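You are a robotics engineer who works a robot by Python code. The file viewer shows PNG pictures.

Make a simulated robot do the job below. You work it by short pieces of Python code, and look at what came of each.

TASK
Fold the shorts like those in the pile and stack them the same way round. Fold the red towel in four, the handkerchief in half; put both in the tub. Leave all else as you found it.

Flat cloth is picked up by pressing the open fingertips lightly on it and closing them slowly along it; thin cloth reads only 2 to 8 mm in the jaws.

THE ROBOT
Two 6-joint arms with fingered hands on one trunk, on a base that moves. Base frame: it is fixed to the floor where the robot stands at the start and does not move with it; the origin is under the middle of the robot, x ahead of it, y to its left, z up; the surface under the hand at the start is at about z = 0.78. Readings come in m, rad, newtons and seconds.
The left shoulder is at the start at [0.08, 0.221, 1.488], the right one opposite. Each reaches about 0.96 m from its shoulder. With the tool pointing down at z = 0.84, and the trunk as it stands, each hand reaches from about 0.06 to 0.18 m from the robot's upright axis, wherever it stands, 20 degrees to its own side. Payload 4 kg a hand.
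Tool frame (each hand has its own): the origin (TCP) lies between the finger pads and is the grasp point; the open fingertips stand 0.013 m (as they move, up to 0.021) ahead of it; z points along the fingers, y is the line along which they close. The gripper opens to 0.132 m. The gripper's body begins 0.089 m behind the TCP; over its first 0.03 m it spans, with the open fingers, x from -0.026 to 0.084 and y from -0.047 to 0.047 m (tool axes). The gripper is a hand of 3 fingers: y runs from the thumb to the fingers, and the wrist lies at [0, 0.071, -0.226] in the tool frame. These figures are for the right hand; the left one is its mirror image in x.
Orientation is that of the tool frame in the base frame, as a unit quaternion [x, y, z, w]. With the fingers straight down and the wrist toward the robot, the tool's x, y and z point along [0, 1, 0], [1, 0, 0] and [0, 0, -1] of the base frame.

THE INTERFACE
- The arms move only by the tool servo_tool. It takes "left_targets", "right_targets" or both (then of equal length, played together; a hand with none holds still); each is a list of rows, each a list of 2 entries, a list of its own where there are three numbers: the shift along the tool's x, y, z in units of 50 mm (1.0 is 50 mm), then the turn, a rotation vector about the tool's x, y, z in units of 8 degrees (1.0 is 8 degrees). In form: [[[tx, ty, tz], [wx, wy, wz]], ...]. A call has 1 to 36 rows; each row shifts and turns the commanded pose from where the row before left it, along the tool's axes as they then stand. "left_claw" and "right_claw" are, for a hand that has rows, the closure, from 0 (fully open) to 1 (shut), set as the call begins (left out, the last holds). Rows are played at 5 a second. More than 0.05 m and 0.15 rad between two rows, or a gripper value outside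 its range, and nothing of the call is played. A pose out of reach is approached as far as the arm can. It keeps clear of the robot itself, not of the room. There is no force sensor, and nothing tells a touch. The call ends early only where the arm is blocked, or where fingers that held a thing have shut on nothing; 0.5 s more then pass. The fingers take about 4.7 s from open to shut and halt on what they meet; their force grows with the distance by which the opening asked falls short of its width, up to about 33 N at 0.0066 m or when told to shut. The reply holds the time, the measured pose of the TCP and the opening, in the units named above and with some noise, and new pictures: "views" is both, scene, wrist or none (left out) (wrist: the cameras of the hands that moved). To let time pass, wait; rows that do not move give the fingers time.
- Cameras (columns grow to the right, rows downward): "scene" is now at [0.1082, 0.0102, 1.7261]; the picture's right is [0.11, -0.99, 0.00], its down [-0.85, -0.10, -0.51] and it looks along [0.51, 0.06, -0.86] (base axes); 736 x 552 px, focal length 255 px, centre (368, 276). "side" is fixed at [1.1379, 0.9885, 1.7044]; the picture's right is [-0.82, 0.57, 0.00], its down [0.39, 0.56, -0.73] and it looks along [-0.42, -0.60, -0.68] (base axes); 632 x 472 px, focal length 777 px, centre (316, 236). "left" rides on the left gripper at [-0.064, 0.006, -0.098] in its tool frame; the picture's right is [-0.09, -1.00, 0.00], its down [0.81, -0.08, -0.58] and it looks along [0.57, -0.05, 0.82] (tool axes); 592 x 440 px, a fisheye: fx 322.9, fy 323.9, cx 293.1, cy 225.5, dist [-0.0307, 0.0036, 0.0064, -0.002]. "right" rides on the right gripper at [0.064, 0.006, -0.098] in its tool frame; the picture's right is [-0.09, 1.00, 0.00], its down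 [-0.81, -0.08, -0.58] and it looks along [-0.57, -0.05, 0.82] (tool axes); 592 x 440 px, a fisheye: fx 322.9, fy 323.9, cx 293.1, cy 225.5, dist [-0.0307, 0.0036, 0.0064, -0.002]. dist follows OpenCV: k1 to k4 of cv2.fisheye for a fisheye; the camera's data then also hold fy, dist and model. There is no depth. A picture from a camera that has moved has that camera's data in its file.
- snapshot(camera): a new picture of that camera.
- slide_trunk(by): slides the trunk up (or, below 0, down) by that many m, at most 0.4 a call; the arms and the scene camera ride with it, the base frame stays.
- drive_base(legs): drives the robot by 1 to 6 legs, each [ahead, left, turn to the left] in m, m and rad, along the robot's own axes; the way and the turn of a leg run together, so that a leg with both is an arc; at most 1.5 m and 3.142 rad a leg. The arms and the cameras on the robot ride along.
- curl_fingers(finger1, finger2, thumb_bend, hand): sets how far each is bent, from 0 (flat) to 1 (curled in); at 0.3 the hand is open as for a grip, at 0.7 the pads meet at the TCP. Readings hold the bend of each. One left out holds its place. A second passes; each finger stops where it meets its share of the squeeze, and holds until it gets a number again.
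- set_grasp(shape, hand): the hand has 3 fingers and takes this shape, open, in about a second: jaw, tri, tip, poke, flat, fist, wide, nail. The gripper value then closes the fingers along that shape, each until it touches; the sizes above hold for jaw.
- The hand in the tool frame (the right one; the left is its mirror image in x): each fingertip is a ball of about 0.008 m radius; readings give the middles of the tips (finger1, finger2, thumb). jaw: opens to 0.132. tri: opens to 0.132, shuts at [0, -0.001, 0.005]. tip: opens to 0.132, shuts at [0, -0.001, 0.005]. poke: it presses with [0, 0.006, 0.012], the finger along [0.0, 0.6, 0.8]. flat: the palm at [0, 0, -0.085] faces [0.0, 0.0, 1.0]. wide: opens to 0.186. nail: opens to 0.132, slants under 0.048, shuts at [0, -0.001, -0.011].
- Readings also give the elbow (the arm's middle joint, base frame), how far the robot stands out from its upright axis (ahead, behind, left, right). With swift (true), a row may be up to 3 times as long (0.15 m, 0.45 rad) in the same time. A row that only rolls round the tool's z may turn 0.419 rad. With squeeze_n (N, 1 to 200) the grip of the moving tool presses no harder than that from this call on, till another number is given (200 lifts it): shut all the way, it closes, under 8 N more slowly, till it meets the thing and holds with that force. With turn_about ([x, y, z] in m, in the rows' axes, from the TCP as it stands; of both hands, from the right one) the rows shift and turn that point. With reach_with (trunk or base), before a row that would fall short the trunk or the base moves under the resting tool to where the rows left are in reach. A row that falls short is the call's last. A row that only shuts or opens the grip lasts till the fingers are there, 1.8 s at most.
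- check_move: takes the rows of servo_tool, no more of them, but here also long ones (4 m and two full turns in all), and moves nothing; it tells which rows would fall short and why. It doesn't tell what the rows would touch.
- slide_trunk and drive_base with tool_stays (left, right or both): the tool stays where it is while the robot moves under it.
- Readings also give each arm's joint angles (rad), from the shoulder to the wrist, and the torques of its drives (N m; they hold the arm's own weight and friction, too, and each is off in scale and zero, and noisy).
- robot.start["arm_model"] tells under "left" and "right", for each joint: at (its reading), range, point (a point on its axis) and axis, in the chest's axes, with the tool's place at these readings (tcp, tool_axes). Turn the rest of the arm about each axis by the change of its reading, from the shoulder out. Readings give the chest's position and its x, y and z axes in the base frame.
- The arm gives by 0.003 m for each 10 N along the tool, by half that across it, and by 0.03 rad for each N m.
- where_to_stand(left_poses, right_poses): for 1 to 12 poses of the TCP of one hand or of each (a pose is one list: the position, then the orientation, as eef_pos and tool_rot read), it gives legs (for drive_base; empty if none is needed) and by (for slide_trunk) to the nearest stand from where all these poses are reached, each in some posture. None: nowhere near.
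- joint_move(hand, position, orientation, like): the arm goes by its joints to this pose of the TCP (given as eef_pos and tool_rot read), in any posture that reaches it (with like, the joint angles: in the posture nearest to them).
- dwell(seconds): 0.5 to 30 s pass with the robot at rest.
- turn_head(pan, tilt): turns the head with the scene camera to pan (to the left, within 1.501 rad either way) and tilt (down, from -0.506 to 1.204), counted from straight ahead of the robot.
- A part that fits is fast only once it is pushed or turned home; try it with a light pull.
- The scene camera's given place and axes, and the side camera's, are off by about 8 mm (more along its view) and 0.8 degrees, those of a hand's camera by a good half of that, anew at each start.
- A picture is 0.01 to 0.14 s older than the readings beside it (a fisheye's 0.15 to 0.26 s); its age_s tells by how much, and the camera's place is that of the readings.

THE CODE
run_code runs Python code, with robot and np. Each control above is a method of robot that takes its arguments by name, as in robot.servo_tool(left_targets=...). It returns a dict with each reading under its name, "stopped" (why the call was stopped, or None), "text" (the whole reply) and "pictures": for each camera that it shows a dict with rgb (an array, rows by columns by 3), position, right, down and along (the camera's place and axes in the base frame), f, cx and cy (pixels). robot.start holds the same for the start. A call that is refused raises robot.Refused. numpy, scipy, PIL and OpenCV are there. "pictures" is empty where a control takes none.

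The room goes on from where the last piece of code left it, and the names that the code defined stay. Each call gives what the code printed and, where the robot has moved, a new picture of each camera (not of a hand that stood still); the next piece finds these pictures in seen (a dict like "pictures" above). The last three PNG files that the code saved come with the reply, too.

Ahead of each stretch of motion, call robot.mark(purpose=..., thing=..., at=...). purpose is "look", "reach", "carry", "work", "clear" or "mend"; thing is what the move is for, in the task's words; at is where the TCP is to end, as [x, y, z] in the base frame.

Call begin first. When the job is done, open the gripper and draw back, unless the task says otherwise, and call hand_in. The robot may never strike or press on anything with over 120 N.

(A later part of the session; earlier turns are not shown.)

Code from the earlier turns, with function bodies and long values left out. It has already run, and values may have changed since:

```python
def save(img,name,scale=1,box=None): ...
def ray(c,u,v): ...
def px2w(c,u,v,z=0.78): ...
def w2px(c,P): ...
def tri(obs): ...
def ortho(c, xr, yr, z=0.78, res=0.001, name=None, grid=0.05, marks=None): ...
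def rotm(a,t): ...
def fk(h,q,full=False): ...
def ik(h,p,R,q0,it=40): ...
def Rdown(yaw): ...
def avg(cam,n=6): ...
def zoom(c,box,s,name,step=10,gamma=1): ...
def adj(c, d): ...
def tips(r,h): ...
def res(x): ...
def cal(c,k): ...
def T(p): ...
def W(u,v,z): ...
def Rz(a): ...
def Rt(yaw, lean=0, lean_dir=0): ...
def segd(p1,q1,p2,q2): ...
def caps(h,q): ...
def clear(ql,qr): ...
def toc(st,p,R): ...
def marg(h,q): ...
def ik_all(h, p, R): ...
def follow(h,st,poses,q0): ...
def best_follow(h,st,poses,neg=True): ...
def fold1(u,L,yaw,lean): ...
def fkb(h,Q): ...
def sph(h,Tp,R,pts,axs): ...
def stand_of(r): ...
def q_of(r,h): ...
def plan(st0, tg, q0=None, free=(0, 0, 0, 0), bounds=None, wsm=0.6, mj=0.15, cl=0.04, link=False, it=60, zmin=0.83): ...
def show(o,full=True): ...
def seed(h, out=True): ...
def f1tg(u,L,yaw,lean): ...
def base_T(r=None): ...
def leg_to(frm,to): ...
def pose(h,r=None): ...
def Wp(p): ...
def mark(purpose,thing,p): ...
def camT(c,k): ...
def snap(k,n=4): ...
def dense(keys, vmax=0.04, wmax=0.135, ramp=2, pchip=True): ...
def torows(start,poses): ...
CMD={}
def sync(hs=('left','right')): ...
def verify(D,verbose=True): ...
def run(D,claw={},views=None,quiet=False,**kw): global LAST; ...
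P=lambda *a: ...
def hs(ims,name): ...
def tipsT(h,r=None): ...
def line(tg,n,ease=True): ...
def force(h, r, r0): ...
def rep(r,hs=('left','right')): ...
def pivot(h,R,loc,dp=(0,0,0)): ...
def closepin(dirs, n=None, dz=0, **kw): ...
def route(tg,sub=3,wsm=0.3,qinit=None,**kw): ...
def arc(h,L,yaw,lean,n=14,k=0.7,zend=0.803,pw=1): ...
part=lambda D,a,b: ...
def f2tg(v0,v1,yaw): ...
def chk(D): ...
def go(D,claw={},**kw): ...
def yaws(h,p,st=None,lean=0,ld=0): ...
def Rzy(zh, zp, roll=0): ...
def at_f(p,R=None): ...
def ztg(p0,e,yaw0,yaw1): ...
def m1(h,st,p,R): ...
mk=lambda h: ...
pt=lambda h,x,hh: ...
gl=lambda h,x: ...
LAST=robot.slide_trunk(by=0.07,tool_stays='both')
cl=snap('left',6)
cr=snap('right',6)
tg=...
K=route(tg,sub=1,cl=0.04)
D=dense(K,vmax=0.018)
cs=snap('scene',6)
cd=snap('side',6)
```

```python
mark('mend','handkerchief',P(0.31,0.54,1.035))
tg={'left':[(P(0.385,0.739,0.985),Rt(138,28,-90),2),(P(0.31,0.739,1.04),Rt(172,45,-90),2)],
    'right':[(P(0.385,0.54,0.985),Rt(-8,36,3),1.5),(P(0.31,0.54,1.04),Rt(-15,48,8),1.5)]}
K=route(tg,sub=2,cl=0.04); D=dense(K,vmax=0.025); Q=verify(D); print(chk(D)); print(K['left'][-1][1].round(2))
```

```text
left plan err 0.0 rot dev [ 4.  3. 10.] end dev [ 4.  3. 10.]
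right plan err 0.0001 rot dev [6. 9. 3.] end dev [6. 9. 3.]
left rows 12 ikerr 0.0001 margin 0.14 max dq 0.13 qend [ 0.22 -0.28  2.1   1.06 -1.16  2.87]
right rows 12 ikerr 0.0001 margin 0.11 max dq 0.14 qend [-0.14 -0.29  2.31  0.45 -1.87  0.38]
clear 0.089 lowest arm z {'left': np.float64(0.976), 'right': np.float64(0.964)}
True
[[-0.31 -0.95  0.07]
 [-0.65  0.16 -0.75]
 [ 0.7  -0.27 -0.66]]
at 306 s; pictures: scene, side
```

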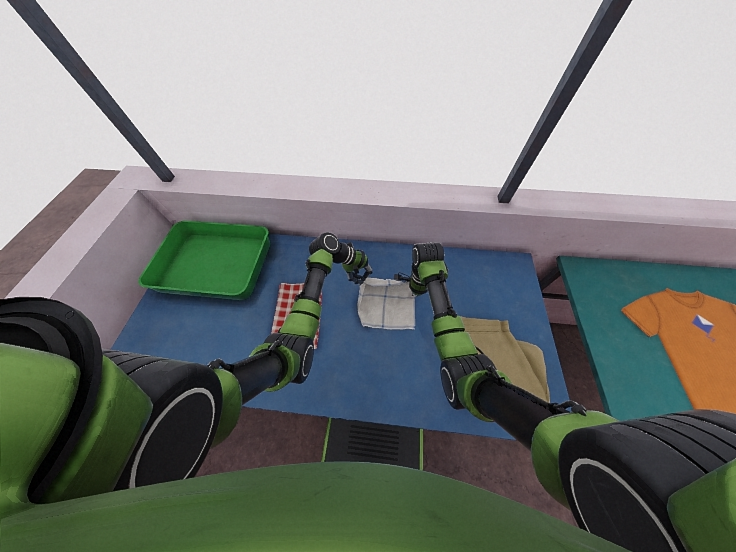

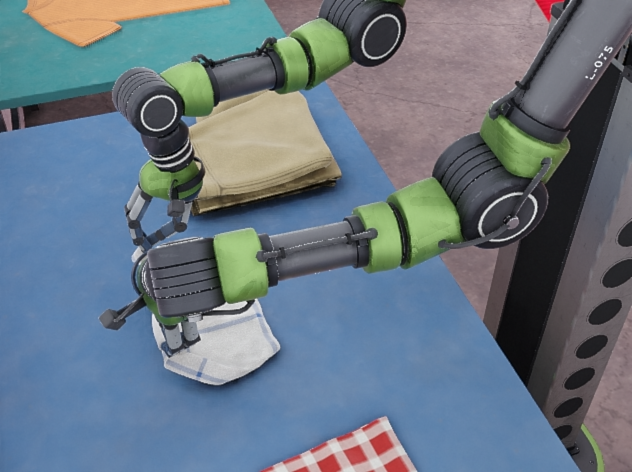

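```python
run(D)
cs=snap('scene',6); cd=snap('side',6); zoom(cs,(320,240,450,350),7,'a.png'); zoom(cd,(150,150,370,400),4,'b.png')
```

```text
t 308.6 stopped None stand [-0.121  0.64  -0.305  0.007]
  left [0.3087 0.7399 1.0403] z [ 0.06 -0.75 -0.66] y [-0.95  0.16 -0.27] open 0.0 q [ 0.22 -0.28  2.1   1.07 -1.16  2.85] tq [2.92 4.68 5.87 1.24 0.23 0.26]
  right [0.3093 0.5403 1.0407] z [ 0.68  0.28 -0.68] y [ 0.73 -0.34  0.59] open 0.0 q [-0.14 -0.3   2.31  0.45 -1.86  0.38] tq [ 0.96  3.32  8.56  0.29  0.35 -0.21]
    left off mm [-1.3  0.9  0.3] deg [ 0.   0.1 -0.1] tips [ 0.0043  0.0072  0.0029  0.0051 -0.0058  0.0043]
    right off mm [-0.7  0.3  0.7] deg [-0.1 -0.  -0.1] tips [ 0.0016  0.0041  0.0041  0.0061 -0.0034  0.0025]
at 311 s; pictures: scene, right, left, side, a.png, b.png
```

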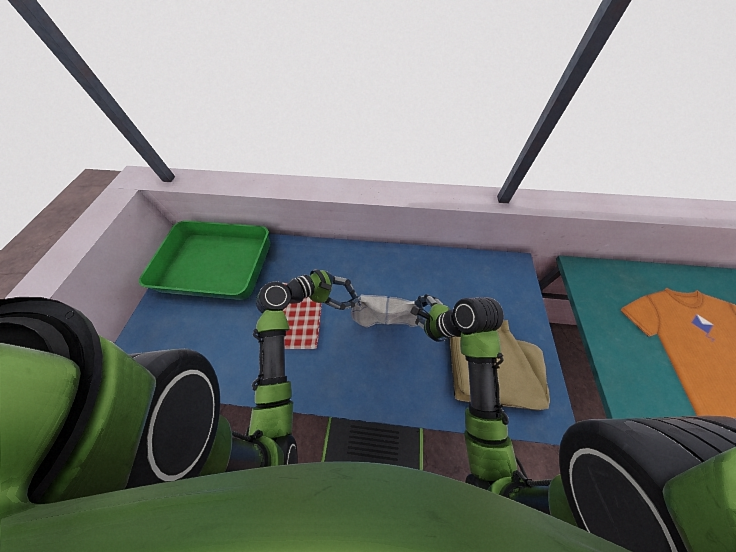

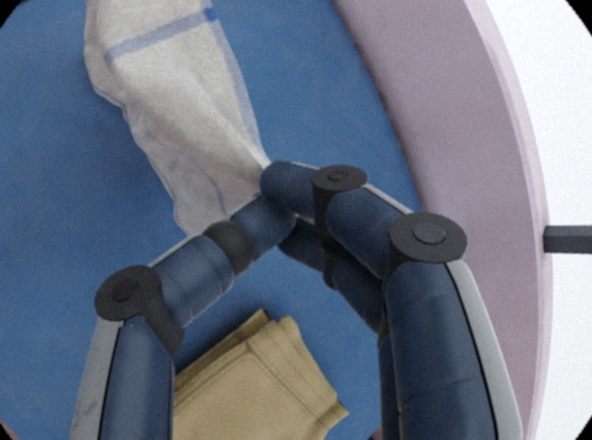

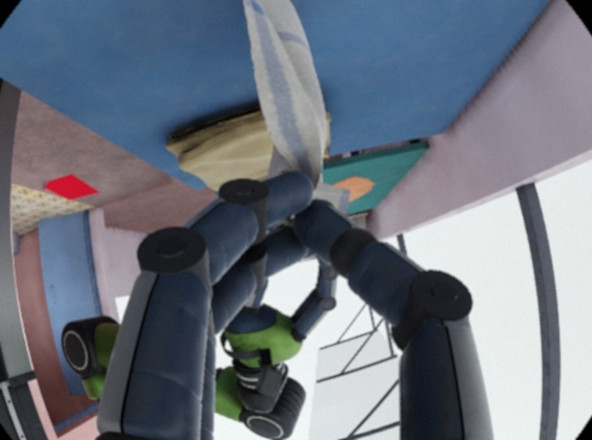

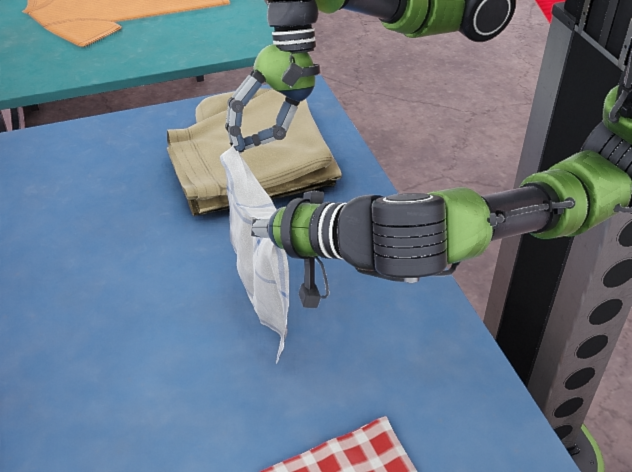

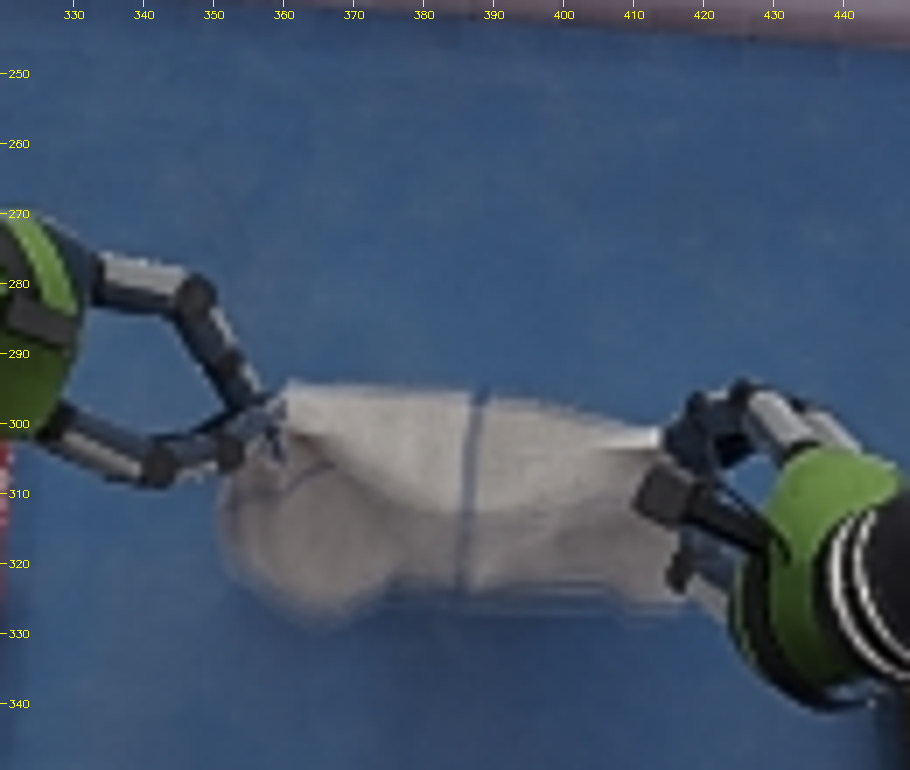

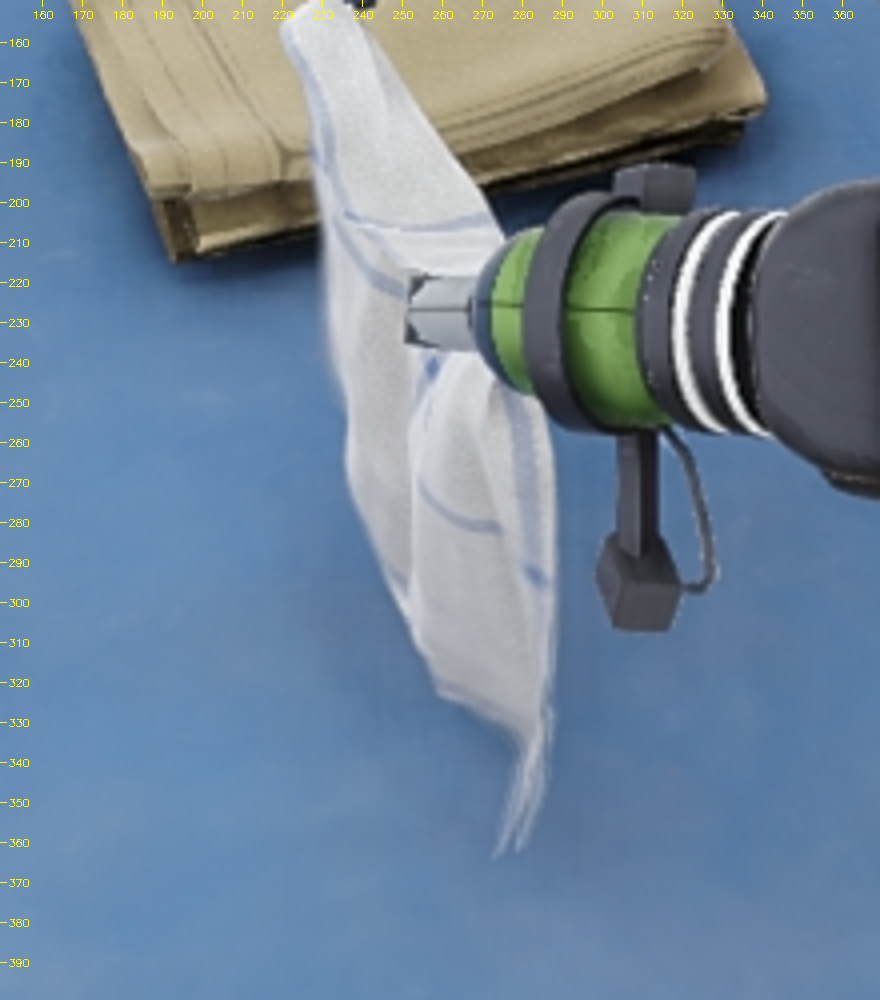

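```python
cs=snap('scene',3); cd=snap('side',3); zoom(cd,(200,230,330,380),5,'c.png')
RLh=CMD['left'][1]
tg={'left':[(P(0.312,0.749,1.022),RLh,3),(P(0.35,0.733,0.997),Rt(168,43,-90),2),(P(0.41,0.725,0.948),Rt(150,32,-90),2),(P(0.465,0.725,0.895),Rt(118,18,-90),2)],
    'right':[(P(0.312,0.548,1.022),Rt(-15,46,5),1.5),(P(0.35,0.532,0.997),Rt(-12,40,5),1.5),(P(0.41,0.524,0.948),Rt(-6,30,0),1.5),(P(0.465,0.524,0.895),Rt(0,18,0),1.5)]}
K=route(tg,sub=1,cl=0.04); D=dense(K,vmax=0.016)
mark('work','handkerchief',P(0.465,0.524,0.895)); go(D)
cs=snap('scene',6); cd=snap('side',6); ortho(cs,(0.25,0.65),(0.42,0.86),0.782,0.0005,'a.png'); zoom(cd,(90,200,330,420),4,'b.png')
```

```text
left plan err 0.0001 rot dev [2. 2. 4.] end dev [-0. -1. -1.]
right plan err 0.0001 rot dev [8. 8. 2.] end dev [-8.  1.  1.]
left rows 16 ikerr 0.0002 margin 0.15 max dq 0.13 qend [-0.01  0.25  1.29  0.94 -1.22  1.96]
right rows 16 ikerr 0.0001 margin 0.13 max dq 0.10 qend [-0.22  0.27  1.36  0.08 -1.87  0.24]
clear 0.101 lowest arm z {'left': np.float64(0.966), 'right': np.float64(0.959)}
t 315.1 stopped None stand [-0.119  0.64  -0.305  0.007]
  left [0.4645 0.7259 0.8951] z [ 0.01 -0.3  -0.96] y [-0.49  0.83 -0.26] open 0.0 q [-0.01  0.24  1.31  0.94 -1.22  1.96] tq [ 2.63 16.94  6.5   0.97  0.1   0.09]
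  right [0.4648 0.5245 0.8952] z [ 0.45  0.01 -0.9 ] y [ 0.9  -0.03  0.44] open 0.0 q [-0.22  0.27  1.38  0.08 -1.87  0.24] tq [ 0.45 13.29  7.56 -0.06  0.07 -0.02]
    left off mm [-0.5  0.9  0.1] deg [0.1 0.  0.1] tips [ 0.0043  0.0072  0.0029  0.0051 -0.0058  0.0043]
    right off mm [-0.2  0.5  0.2] deg [-0.  -0.1 -0. ] tips [ 0.0016  0.0041  0.0041  0.0061 -0.0034  0.0025]
at 315 s; pictures: scene, right, left, side, c.png, a.png, b.png
```

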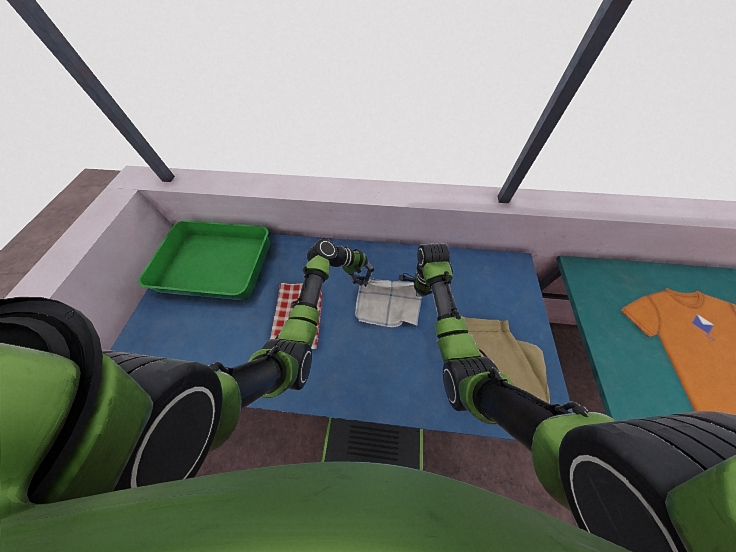

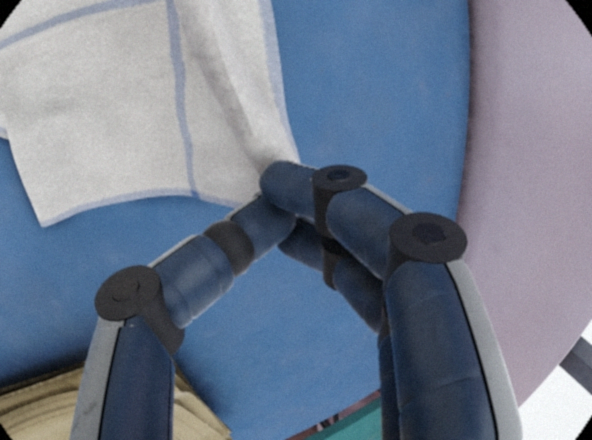

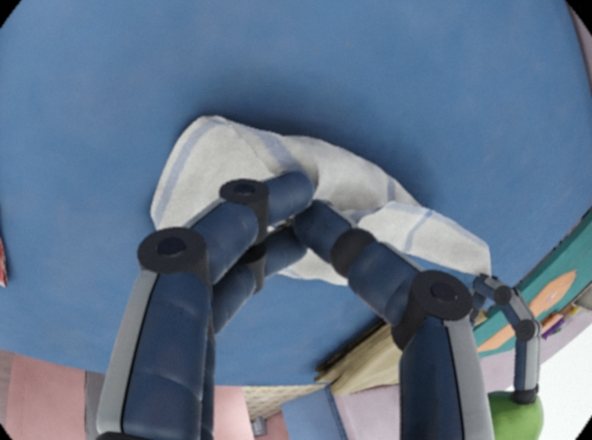

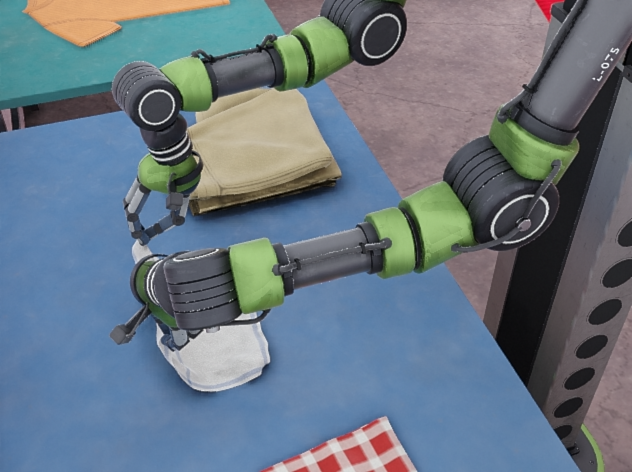

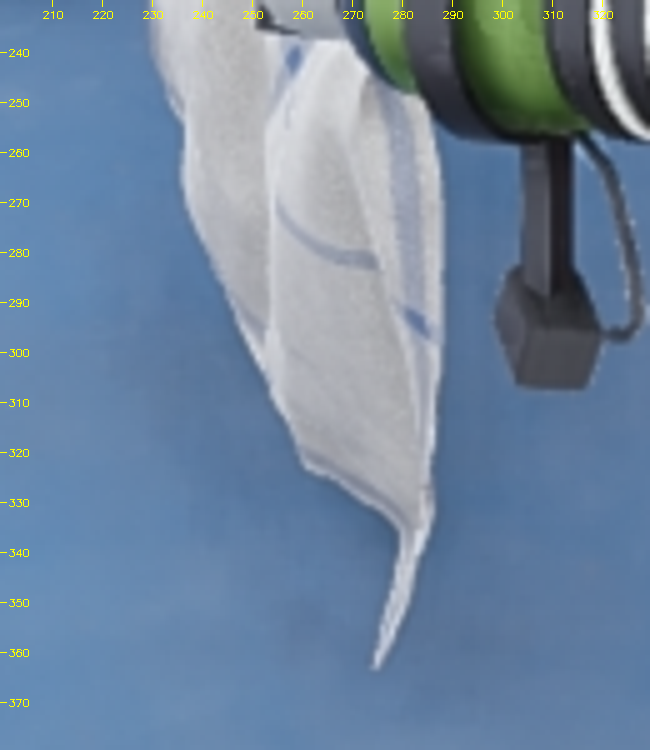

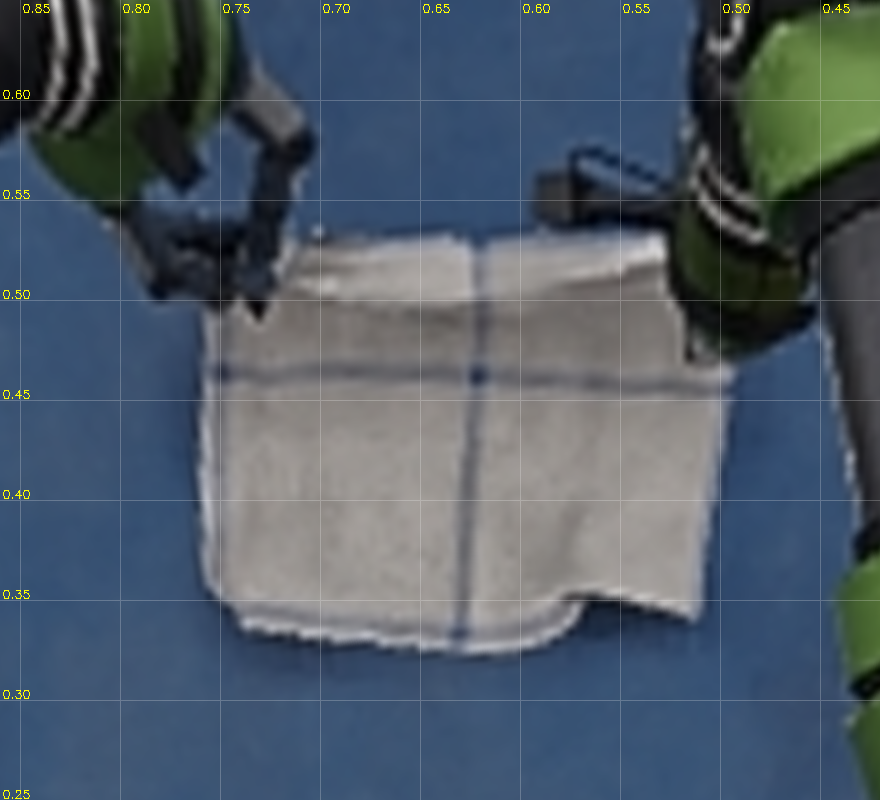

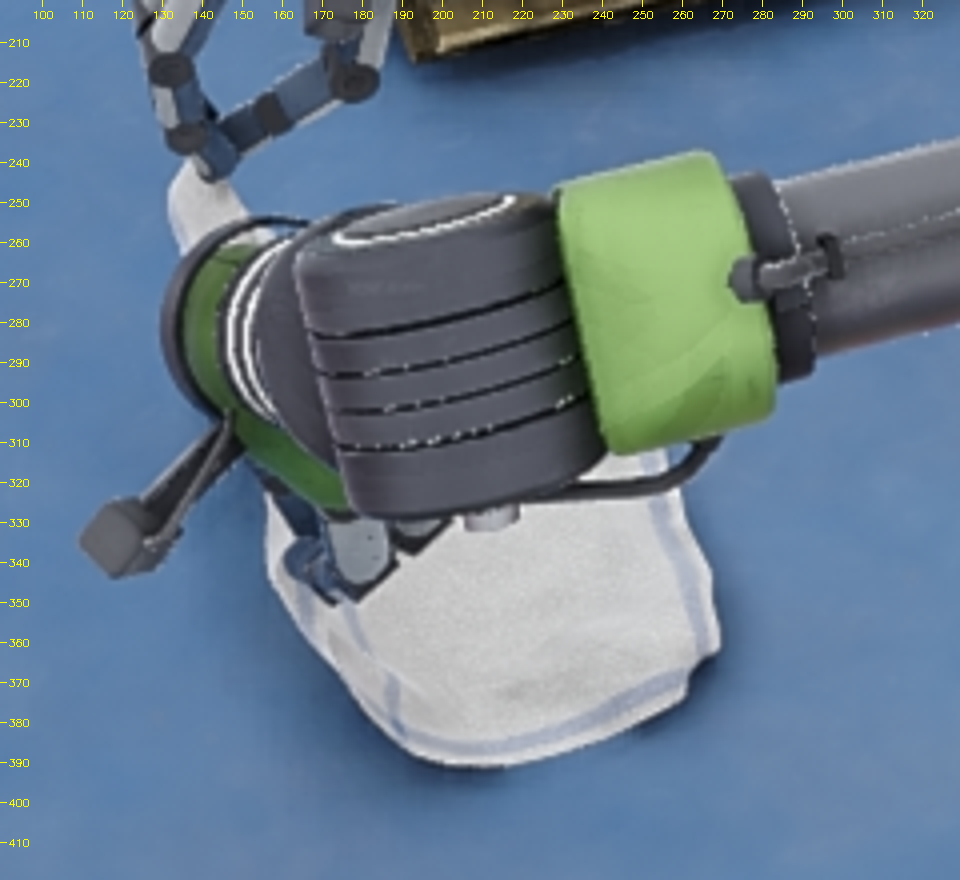

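```python
tg={'left':[(P(0.505,0.725,0.888),Rt(105,12,-90),2)],'right':[(P(0.505,0.524,0.888),Rt(0,16,0),1.5)]}
K=route(tg,sub=1,cl=0.04); D=dense(K,vmax=0.014); go(D)
cs=snap('scene',6); cd=snap('side',6); ortho(cs,(0.25,0.65),(0.42,0.86),0.782,0.0005,'a.png'); zoom(cd,(90,200,330,420),4,'b.png')
```

```text
left plan err 0.0 rot dev [0. 1. 1.] end dev [-0. -1. -1.]
right plan err 0.0001 rot dev [4. 0. 1.] end dev [-4.  0.  1.]
left rows 5 ikerr 0.0001 margin 0.71 max dq 0.08 qend [-0.04  0.42  1.05  0.9  -1.3   1.73]
right rows 5 ikerr 0.0002 margin 0.13 max dq 0.11 qend [-0.2   0.49  1.04  0.08 -1.87  0.21]
clear 0.089 lowest arm z {'left': np.float64(0.964), 'right': np.float64(0.96)}
t 316.6 stopped None stand [-0.118  0.64  -0.305  0.007]
  left [0.5041 0.7258 0.8882] z [ 0.01 -0.2  -0.98] y [-0.27  0.94 -0.2 ] open 0.0 q [-0.04  0.41  1.07  0.9  -1.3   1.73] tq [ 2.36 22.21  5.71  0.94  0.19  0.12]
  right [0.5052 0.5244 0.8885] z [ 0.34  0.01 -0.94] y [ 0.94 -0.01  0.34] open 0.0 q [-0.2   0.48  1.05  0.08 -1.87  0.21] tq [ 0.18 16.3   7.23 -0.05 -0.04 -0.16]
    left off mm [-0.9  0.8  0.2] deg [ 0.1 -0.2  0.1] tips [ 0.0043  0.0072  0.0029  0.0051 -0.0058  0.0043]
    right off mm [0.2 0.4 0.5] deg [ 0.  -0.1 -0.1] tips [ 0.0016  0.0041  0.0041  0.0061 -0.0034  0.0025]
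at 317 s; pictures: scene, right, left, side, a.png, b.png
```

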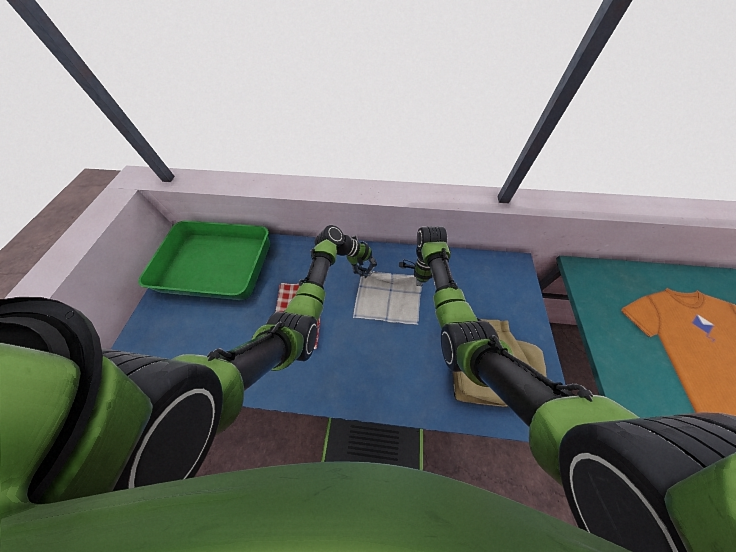

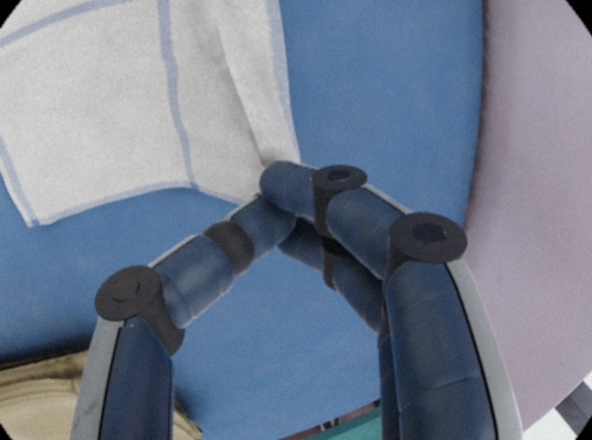

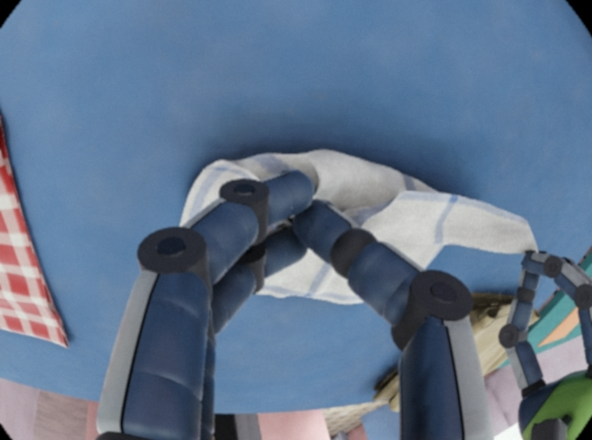

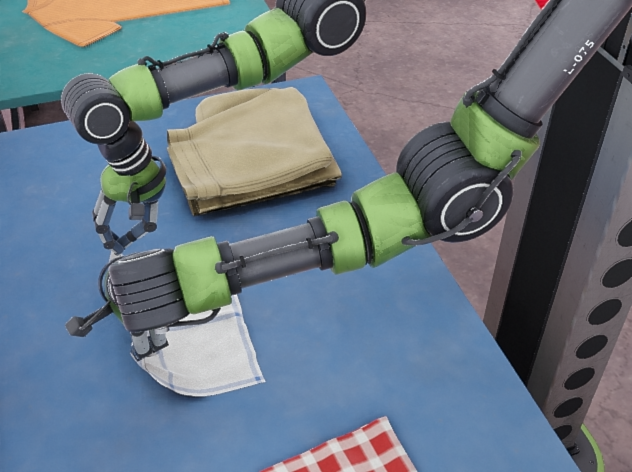

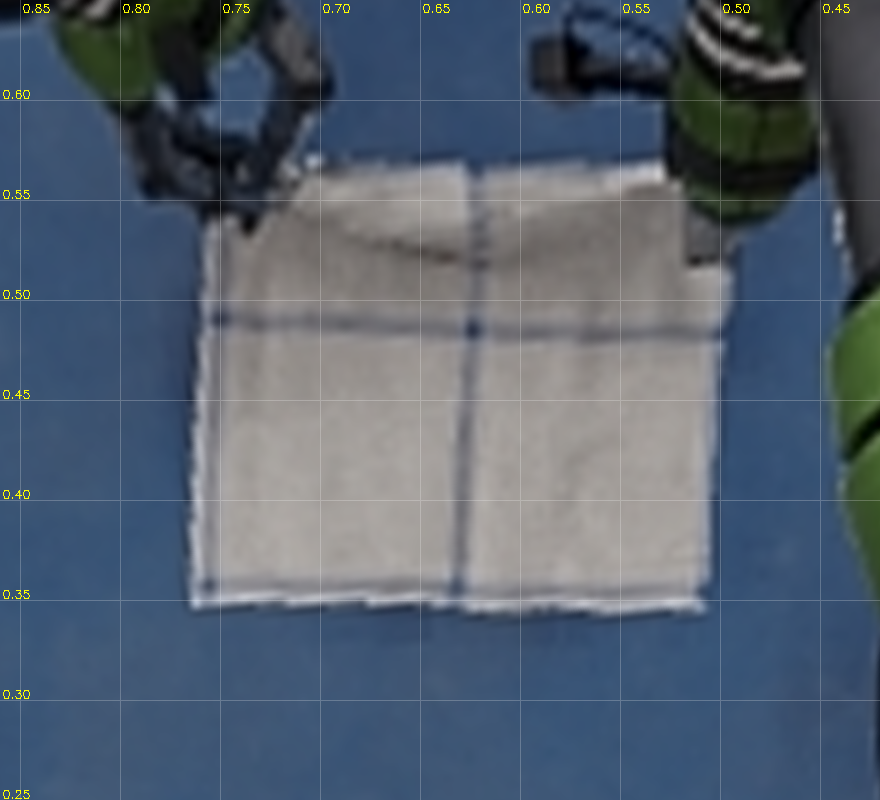

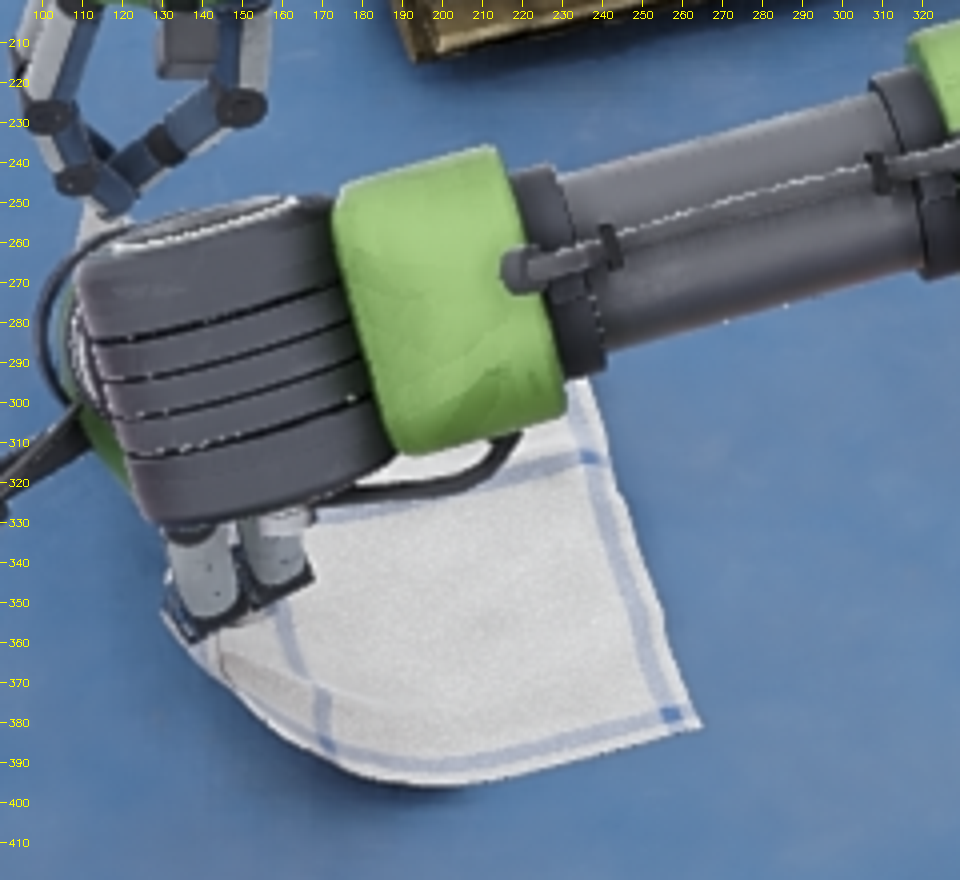

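```python
mark('work','handkerchief',P(0.372,0.532,0.803))
tg={'left':[(P(0.478,0.728,0.874),Rt(100,12,-80),2),(P(0.435,0.731,0.855),Rt(95,14,-70),2),(P(0.395,0.733,0.826),Rt(92,16,-70),2)],
    'right':[(P(0.478,0.527,0.874),Rt(0,18,0),1.5),(P(0.435,0.53,0.855),Rt(0,17,0),1.5),(P(0.395,0.532,0.826),Rt(0,14,0),1.5)]}
K=route(tg,sub=1,cl=0.04); D=dense(K,vmax=0.016); go(D)
cs=snap('scene',6); cd=snap('side',6); ortho(cs,(0.25,0.65),(0.42,0.86),0.782,0.0005,'a.png'); zoom(cd,(130,220,330,420),4,'b.png')
```

```text
left plan err 0.0 rot dev [0. 0. 0.] end dev [-0.  0. -0.]
right plan err 0.0001 rot dev [3. 0. 1.] end dev [-2.  0.  0.]
left rows 10 ikerr 0.0002 margin 0.62 max dq 0.05 qend [ 0.    0.12  1.27  0.98 -1.38  1.38]
right rows 10 ikerr 0.0002 margin 0.13 max dq 0.05 qend [-0.25  0.22  1.25  0.11 -1.87  0.26]
clear 0.088 lowest arm z {'left': np.float64(0.9), 'right': np.float64(0.899)}
t 319.1 stopped None stand [-0.119  0.64  -0.305  0.007]
  left [0.394  0.7343 0.8261] z [ 0.09 -0.26 -0.96] y [-0.03  0.97 -0.26] open 0.0 q [ 0.01  0.12  1.26  0.98 -1.38  1.38] tq [ 1.21 14.1   5.67  1.01 -0.07  0.12]
  right [0.3951 0.5327 0.8262] z [ 0.28 -0.   -0.96] y [ 0.96 -0.01  0.28] open 0.0 q [-0.26  0.22  1.25  0.11 -1.86  0.27] tq [ 0.46 12.11  7.47  0.04 -0.14 -0.07]
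    left off mm [-1.   1.3  0.1] deg [-0.   0.1  0.1] tips [ 0.0043  0.0072  0.0029  0.0051 -0.0058  0.0043]
    right off mm [0.1 0.7 0.2] deg [-0.3  0.1 -0.2] tips [ 0.0016  0.0041  0.0041  0.0061 -0.0034  0.0025]
at 319 s; pictures: scene, right, left, side, a.png, b.png
```

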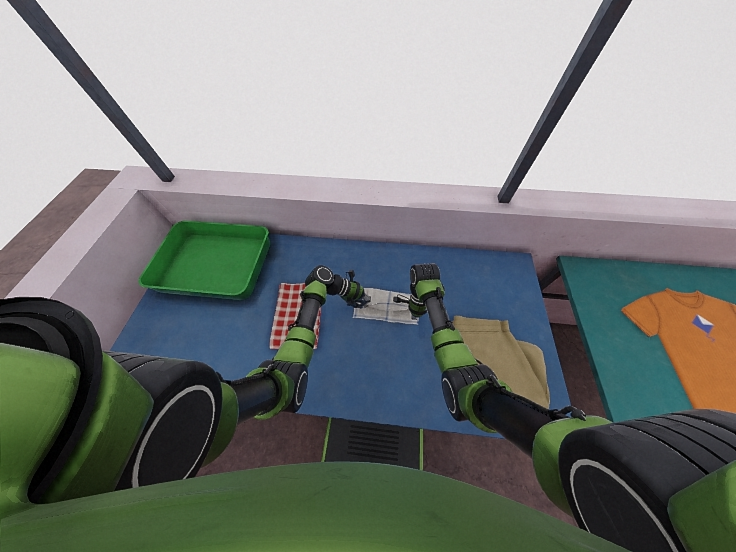

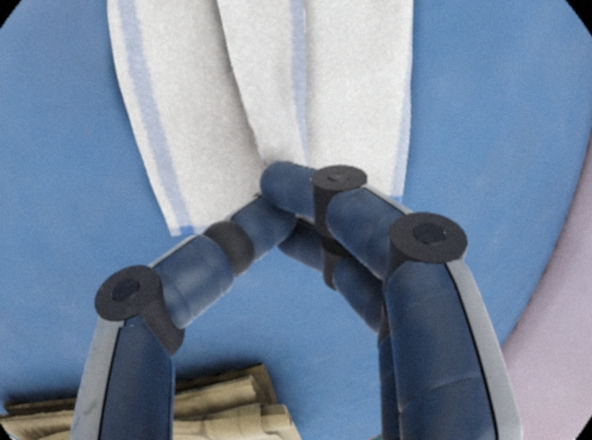

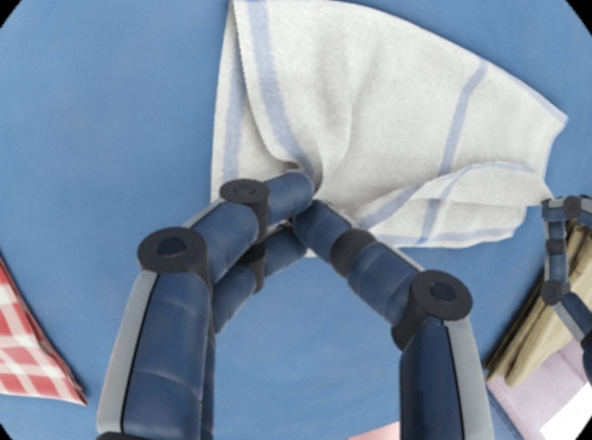

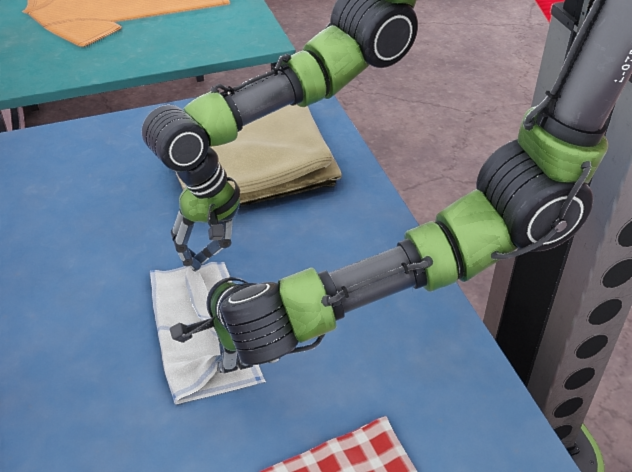

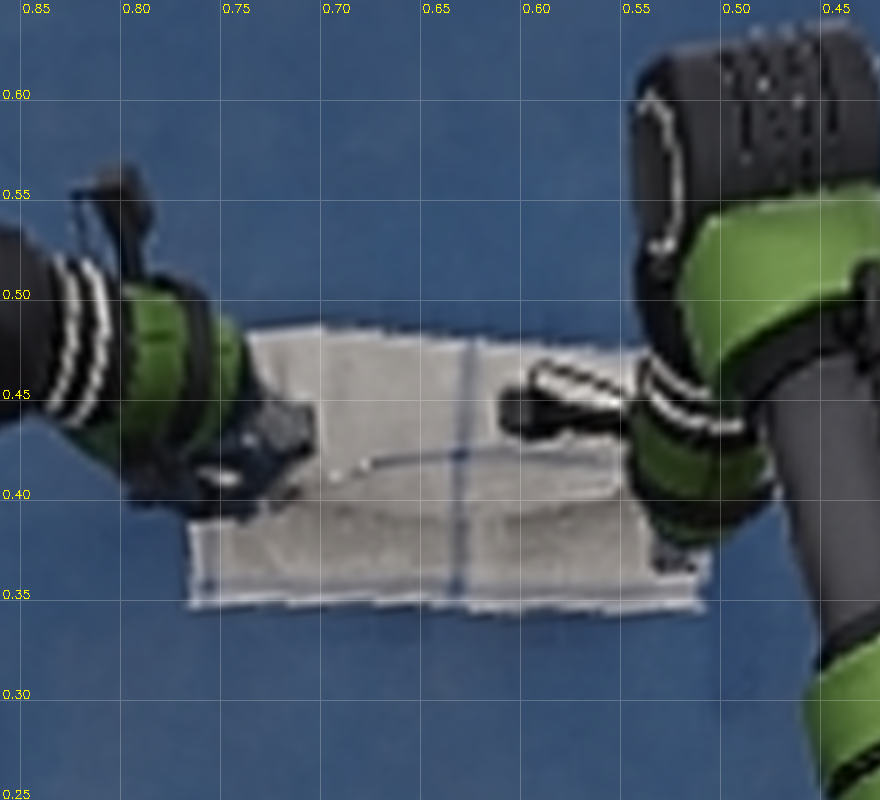

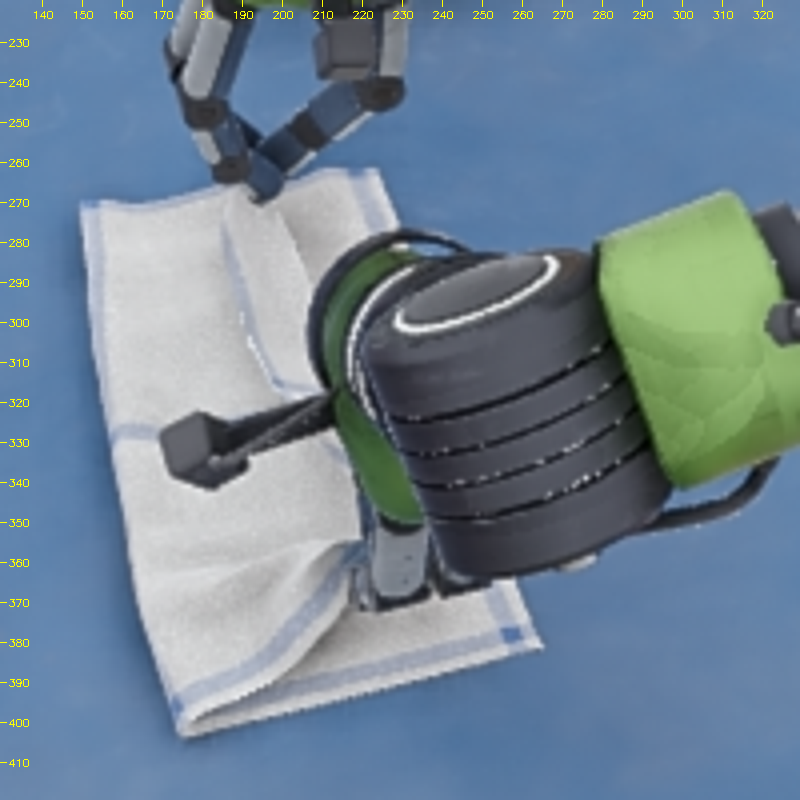

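```python
K={'left':[CMD['left'],(P(0.369,0.7335,0.803),Rt(92,16,-70))],'right':[CMD['right'],(P(0.377,0.532,0.802),Rt(0,12,0))]}
D=dense(K,vmax=0.012); go(D)
mark('clear','handkerchief',P(0.362,0.532,0.806))
D=line({'left':(CMD['left'][0]+P(0,0.016,0.002),Rt(92,12,-70)),'right':(CMD['right'][0]+P(-0.014,0,0.005),Rt(0,11,0))},6,ease=False)
go(D,{'left':0.78,'right':0.80})
cs=snap('scene',6); cd=snap('side',6); ortho(cs,(0.25,0.65),(0.42,0.86),0.782,0.0005,'a.png'); zoom(cd,(130,220,330,420),4,'b.png')
for h in ('left','right'): print(tipsT(h).round(4))
```

```text
left rows 5 ikerr 0.0001 margin 0.64 max dq 0.02 qend [ 0.01  0.07  1.25  1.   -1.35  1.32]
right rows 5 ikerr 0.0002 margin 0.14 max dq 0.03 qend [-0.26  0.25  1.14  0.12 -1.86  0.26]
clear 0.092 lowest arm z {'left': np.float64(0.876), 'right': np.float64(0.877)}
t 320.5 stopped None stand [-0.119  0.64  -0.305  0.007]
  left [0.3685 0.7344 0.8032] z [ 0.1  -0.26 -0.96] y [-0.02  0.97 -0.26] open 0.0 q [ 0.01  0.06  1.26  0.99 -1.34  1.32] tq [ 2.64 12.06  5.79  0.95 -0.14  0.06]
  right [0.3776 0.5324 0.8022] z [ 0.2  -0.   -0.98] y [ 0.98 -0.    0.2 ] open 0.0 q [-0.26  0.24  1.14  0.12 -1.86  0.26] tq [ 0.47 11.96  7.07  0.01 -0.31 -0.07]
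    left off mm [-0.5  0.9  0.2] deg [ 0.2 -0.   0.1] tips [ 0.0043  0.0072  0.0029  0.0051 -0.0058  0.0043]
    right off mm [0.6 0.4 0.2] deg [-0.1  0.2 -0.2] tips [ 0.0016  0.0041  0.0041  0.0061 -0.0034  0.0025]
left rows 6 ikerr 0.0000 margin 0.63 max dq 0.01 qend [ 0.01  0.08  1.28  0.92 -1.37  1.37]
right rows 6 ikerr 0.0000 margin 0.11 max dq 0.01 qend [-0.26  0.21  1.2   0.13 -1.9   0.27]
clear 0.094 lowest arm z {'left': np.float64(0.877), 'right': np.float64(0.878)}
t 322.0 stopped None stand [-0.119  0.64  -0.305  0.007]
  left [0.3682 0.7503 0.8049] z [ 0.07 -0.2  -0.98] y [-0.03  0.98 -0.2 ] open 0.0297 q [ 0.02  0.07  1.29  0.92 -1.37  1.37] tq [ 1.66 11.25  5.96  0.88 -0.01  0.12]
  right [0.3632 0.5321 0.8076] z [ 0.19 -0.01 -0.98] y [ 0.98 -0.    0.19] open 0.0261 q [-0.26  0.21  1.2   0.13 -1.9   0.27] tq [ 0.74 12.24  7.24  0.04 -0.39 -0.04]
    left off mm [-0.8  0.8 -0.1] deg [-0.1 -0.2  0.1] tips [ 0.0236  0.0051  0.0231  0.0048 -0.0247  0.0037]
    right off mm [0.2 0.1 0.6] deg [-0.3  0.1 -0.2] tips [ 0.0212  0.0061  0.0215  0.0052 -0.0223  0.0041]
[[0.3809 0.773  0.7961]
 [0.3559 0.7715 0.7948]
 [0.369  0.7254 0.8062]]
[[0.3852 0.544  0.8056]
 [0.3853 0.52   0.8066]
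 [0.3421 0.5323 0.7993]]
at 322 s; pictures: scene, right, left, side, a.png, b.png
```

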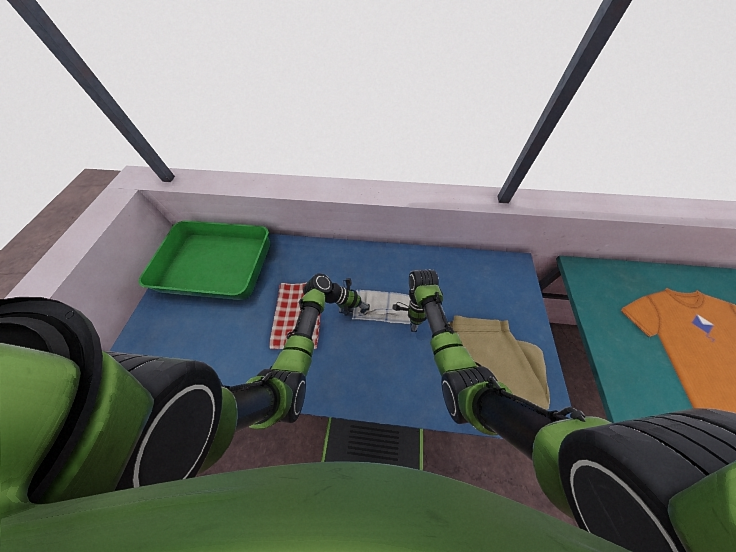

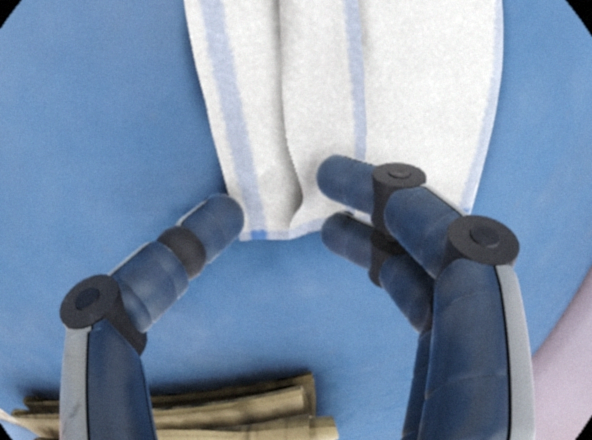

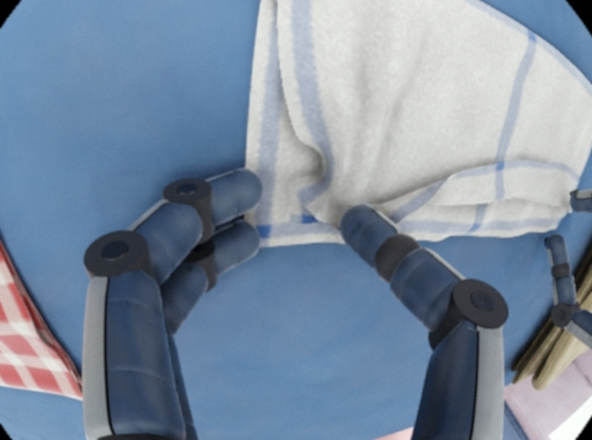

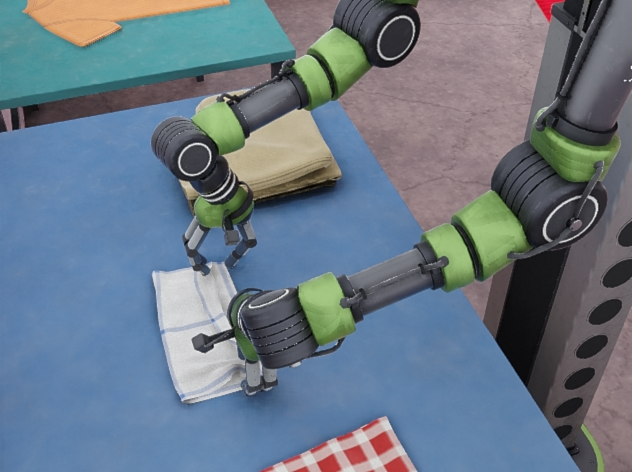

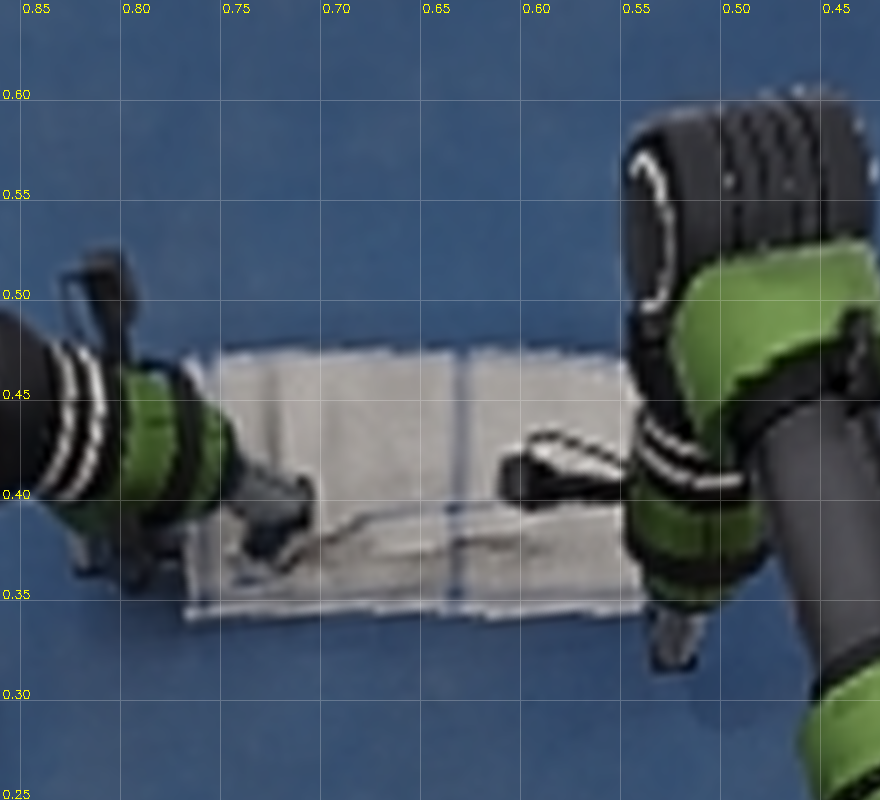

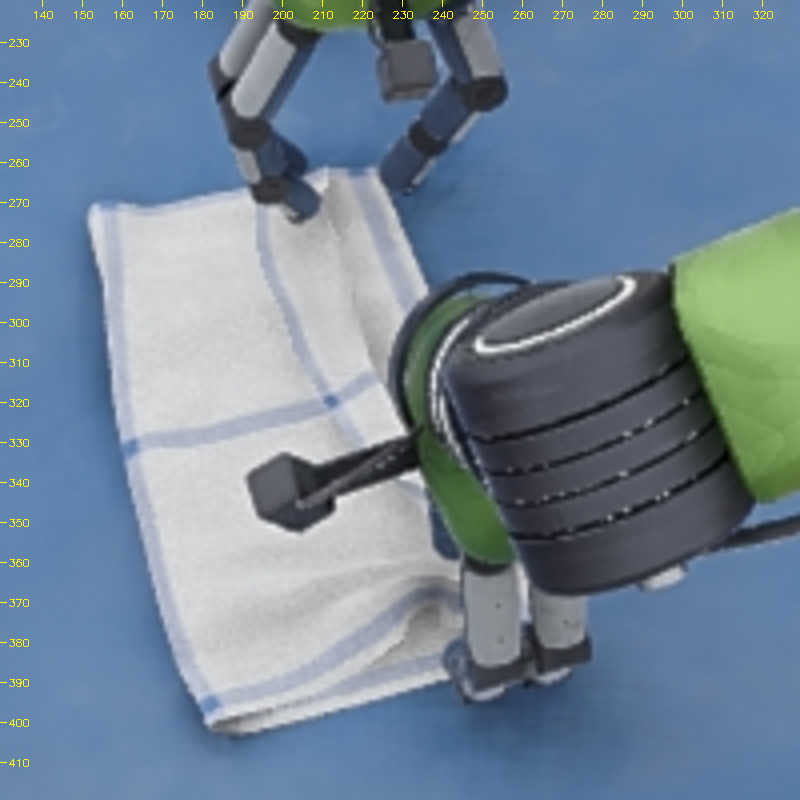

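```python
cl=snap('left',6); cr=snap('right',6)
zoom(cl,(380,100,592,270),4,'a.png'); zoom(cr,(200,0,460,260),3,'b.png')
print('flap edge',tri([(cd,212.5,319.5),(cl,501,166)]))
print('fold cross',tri([(cd,162,331),(cl,532,36)]))
print('stripe pts',[tri([(cd,u,v),(cl,a,b)]) for u,v,a,b in ((187,326,512,105),)])
# height of the centre stripe on the top layer: intersect left-camera rays with the stripe's vertical plane v=0.631
for a,b in ((532,36),(522,70),(513,105),(506,140),(501,166),(499,195),(478,228)):
    o=cl['position']; d=ray(cl,a,b); t=(0.631-o[1])/d[1]; print((a,b),(o+t*d).round(4))
```

```text
flap edge (array([0.3934, 0.6237, 0.7779]), [np.float64(0.000128432583650757), np.float64(0.00012843258365076443)])
fold cross (array([0.4731, 0.6275, 0.7826]), [np.float64(0.0017956533756798532), np.float64(0.0017956533756799532)])
stripe pts [(array([0.4315, 0.6075, 0.7593]), [np.float64(0.0006886189299154115), np.float64(0.000688618929915316)])]
Traceback (most recent call last):
  File "code148", line 8, in <module>
    o=cl['position']; d=ray(cl,a,b); t=(0.631-o[1])/d[1]; print((a,b),(o+t*d).round(4))
                                                    ~^^^
IndexError: index 1 is out of bounds for axis 0 with size 1
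at 322 s; pictures: a.png, b.png
```

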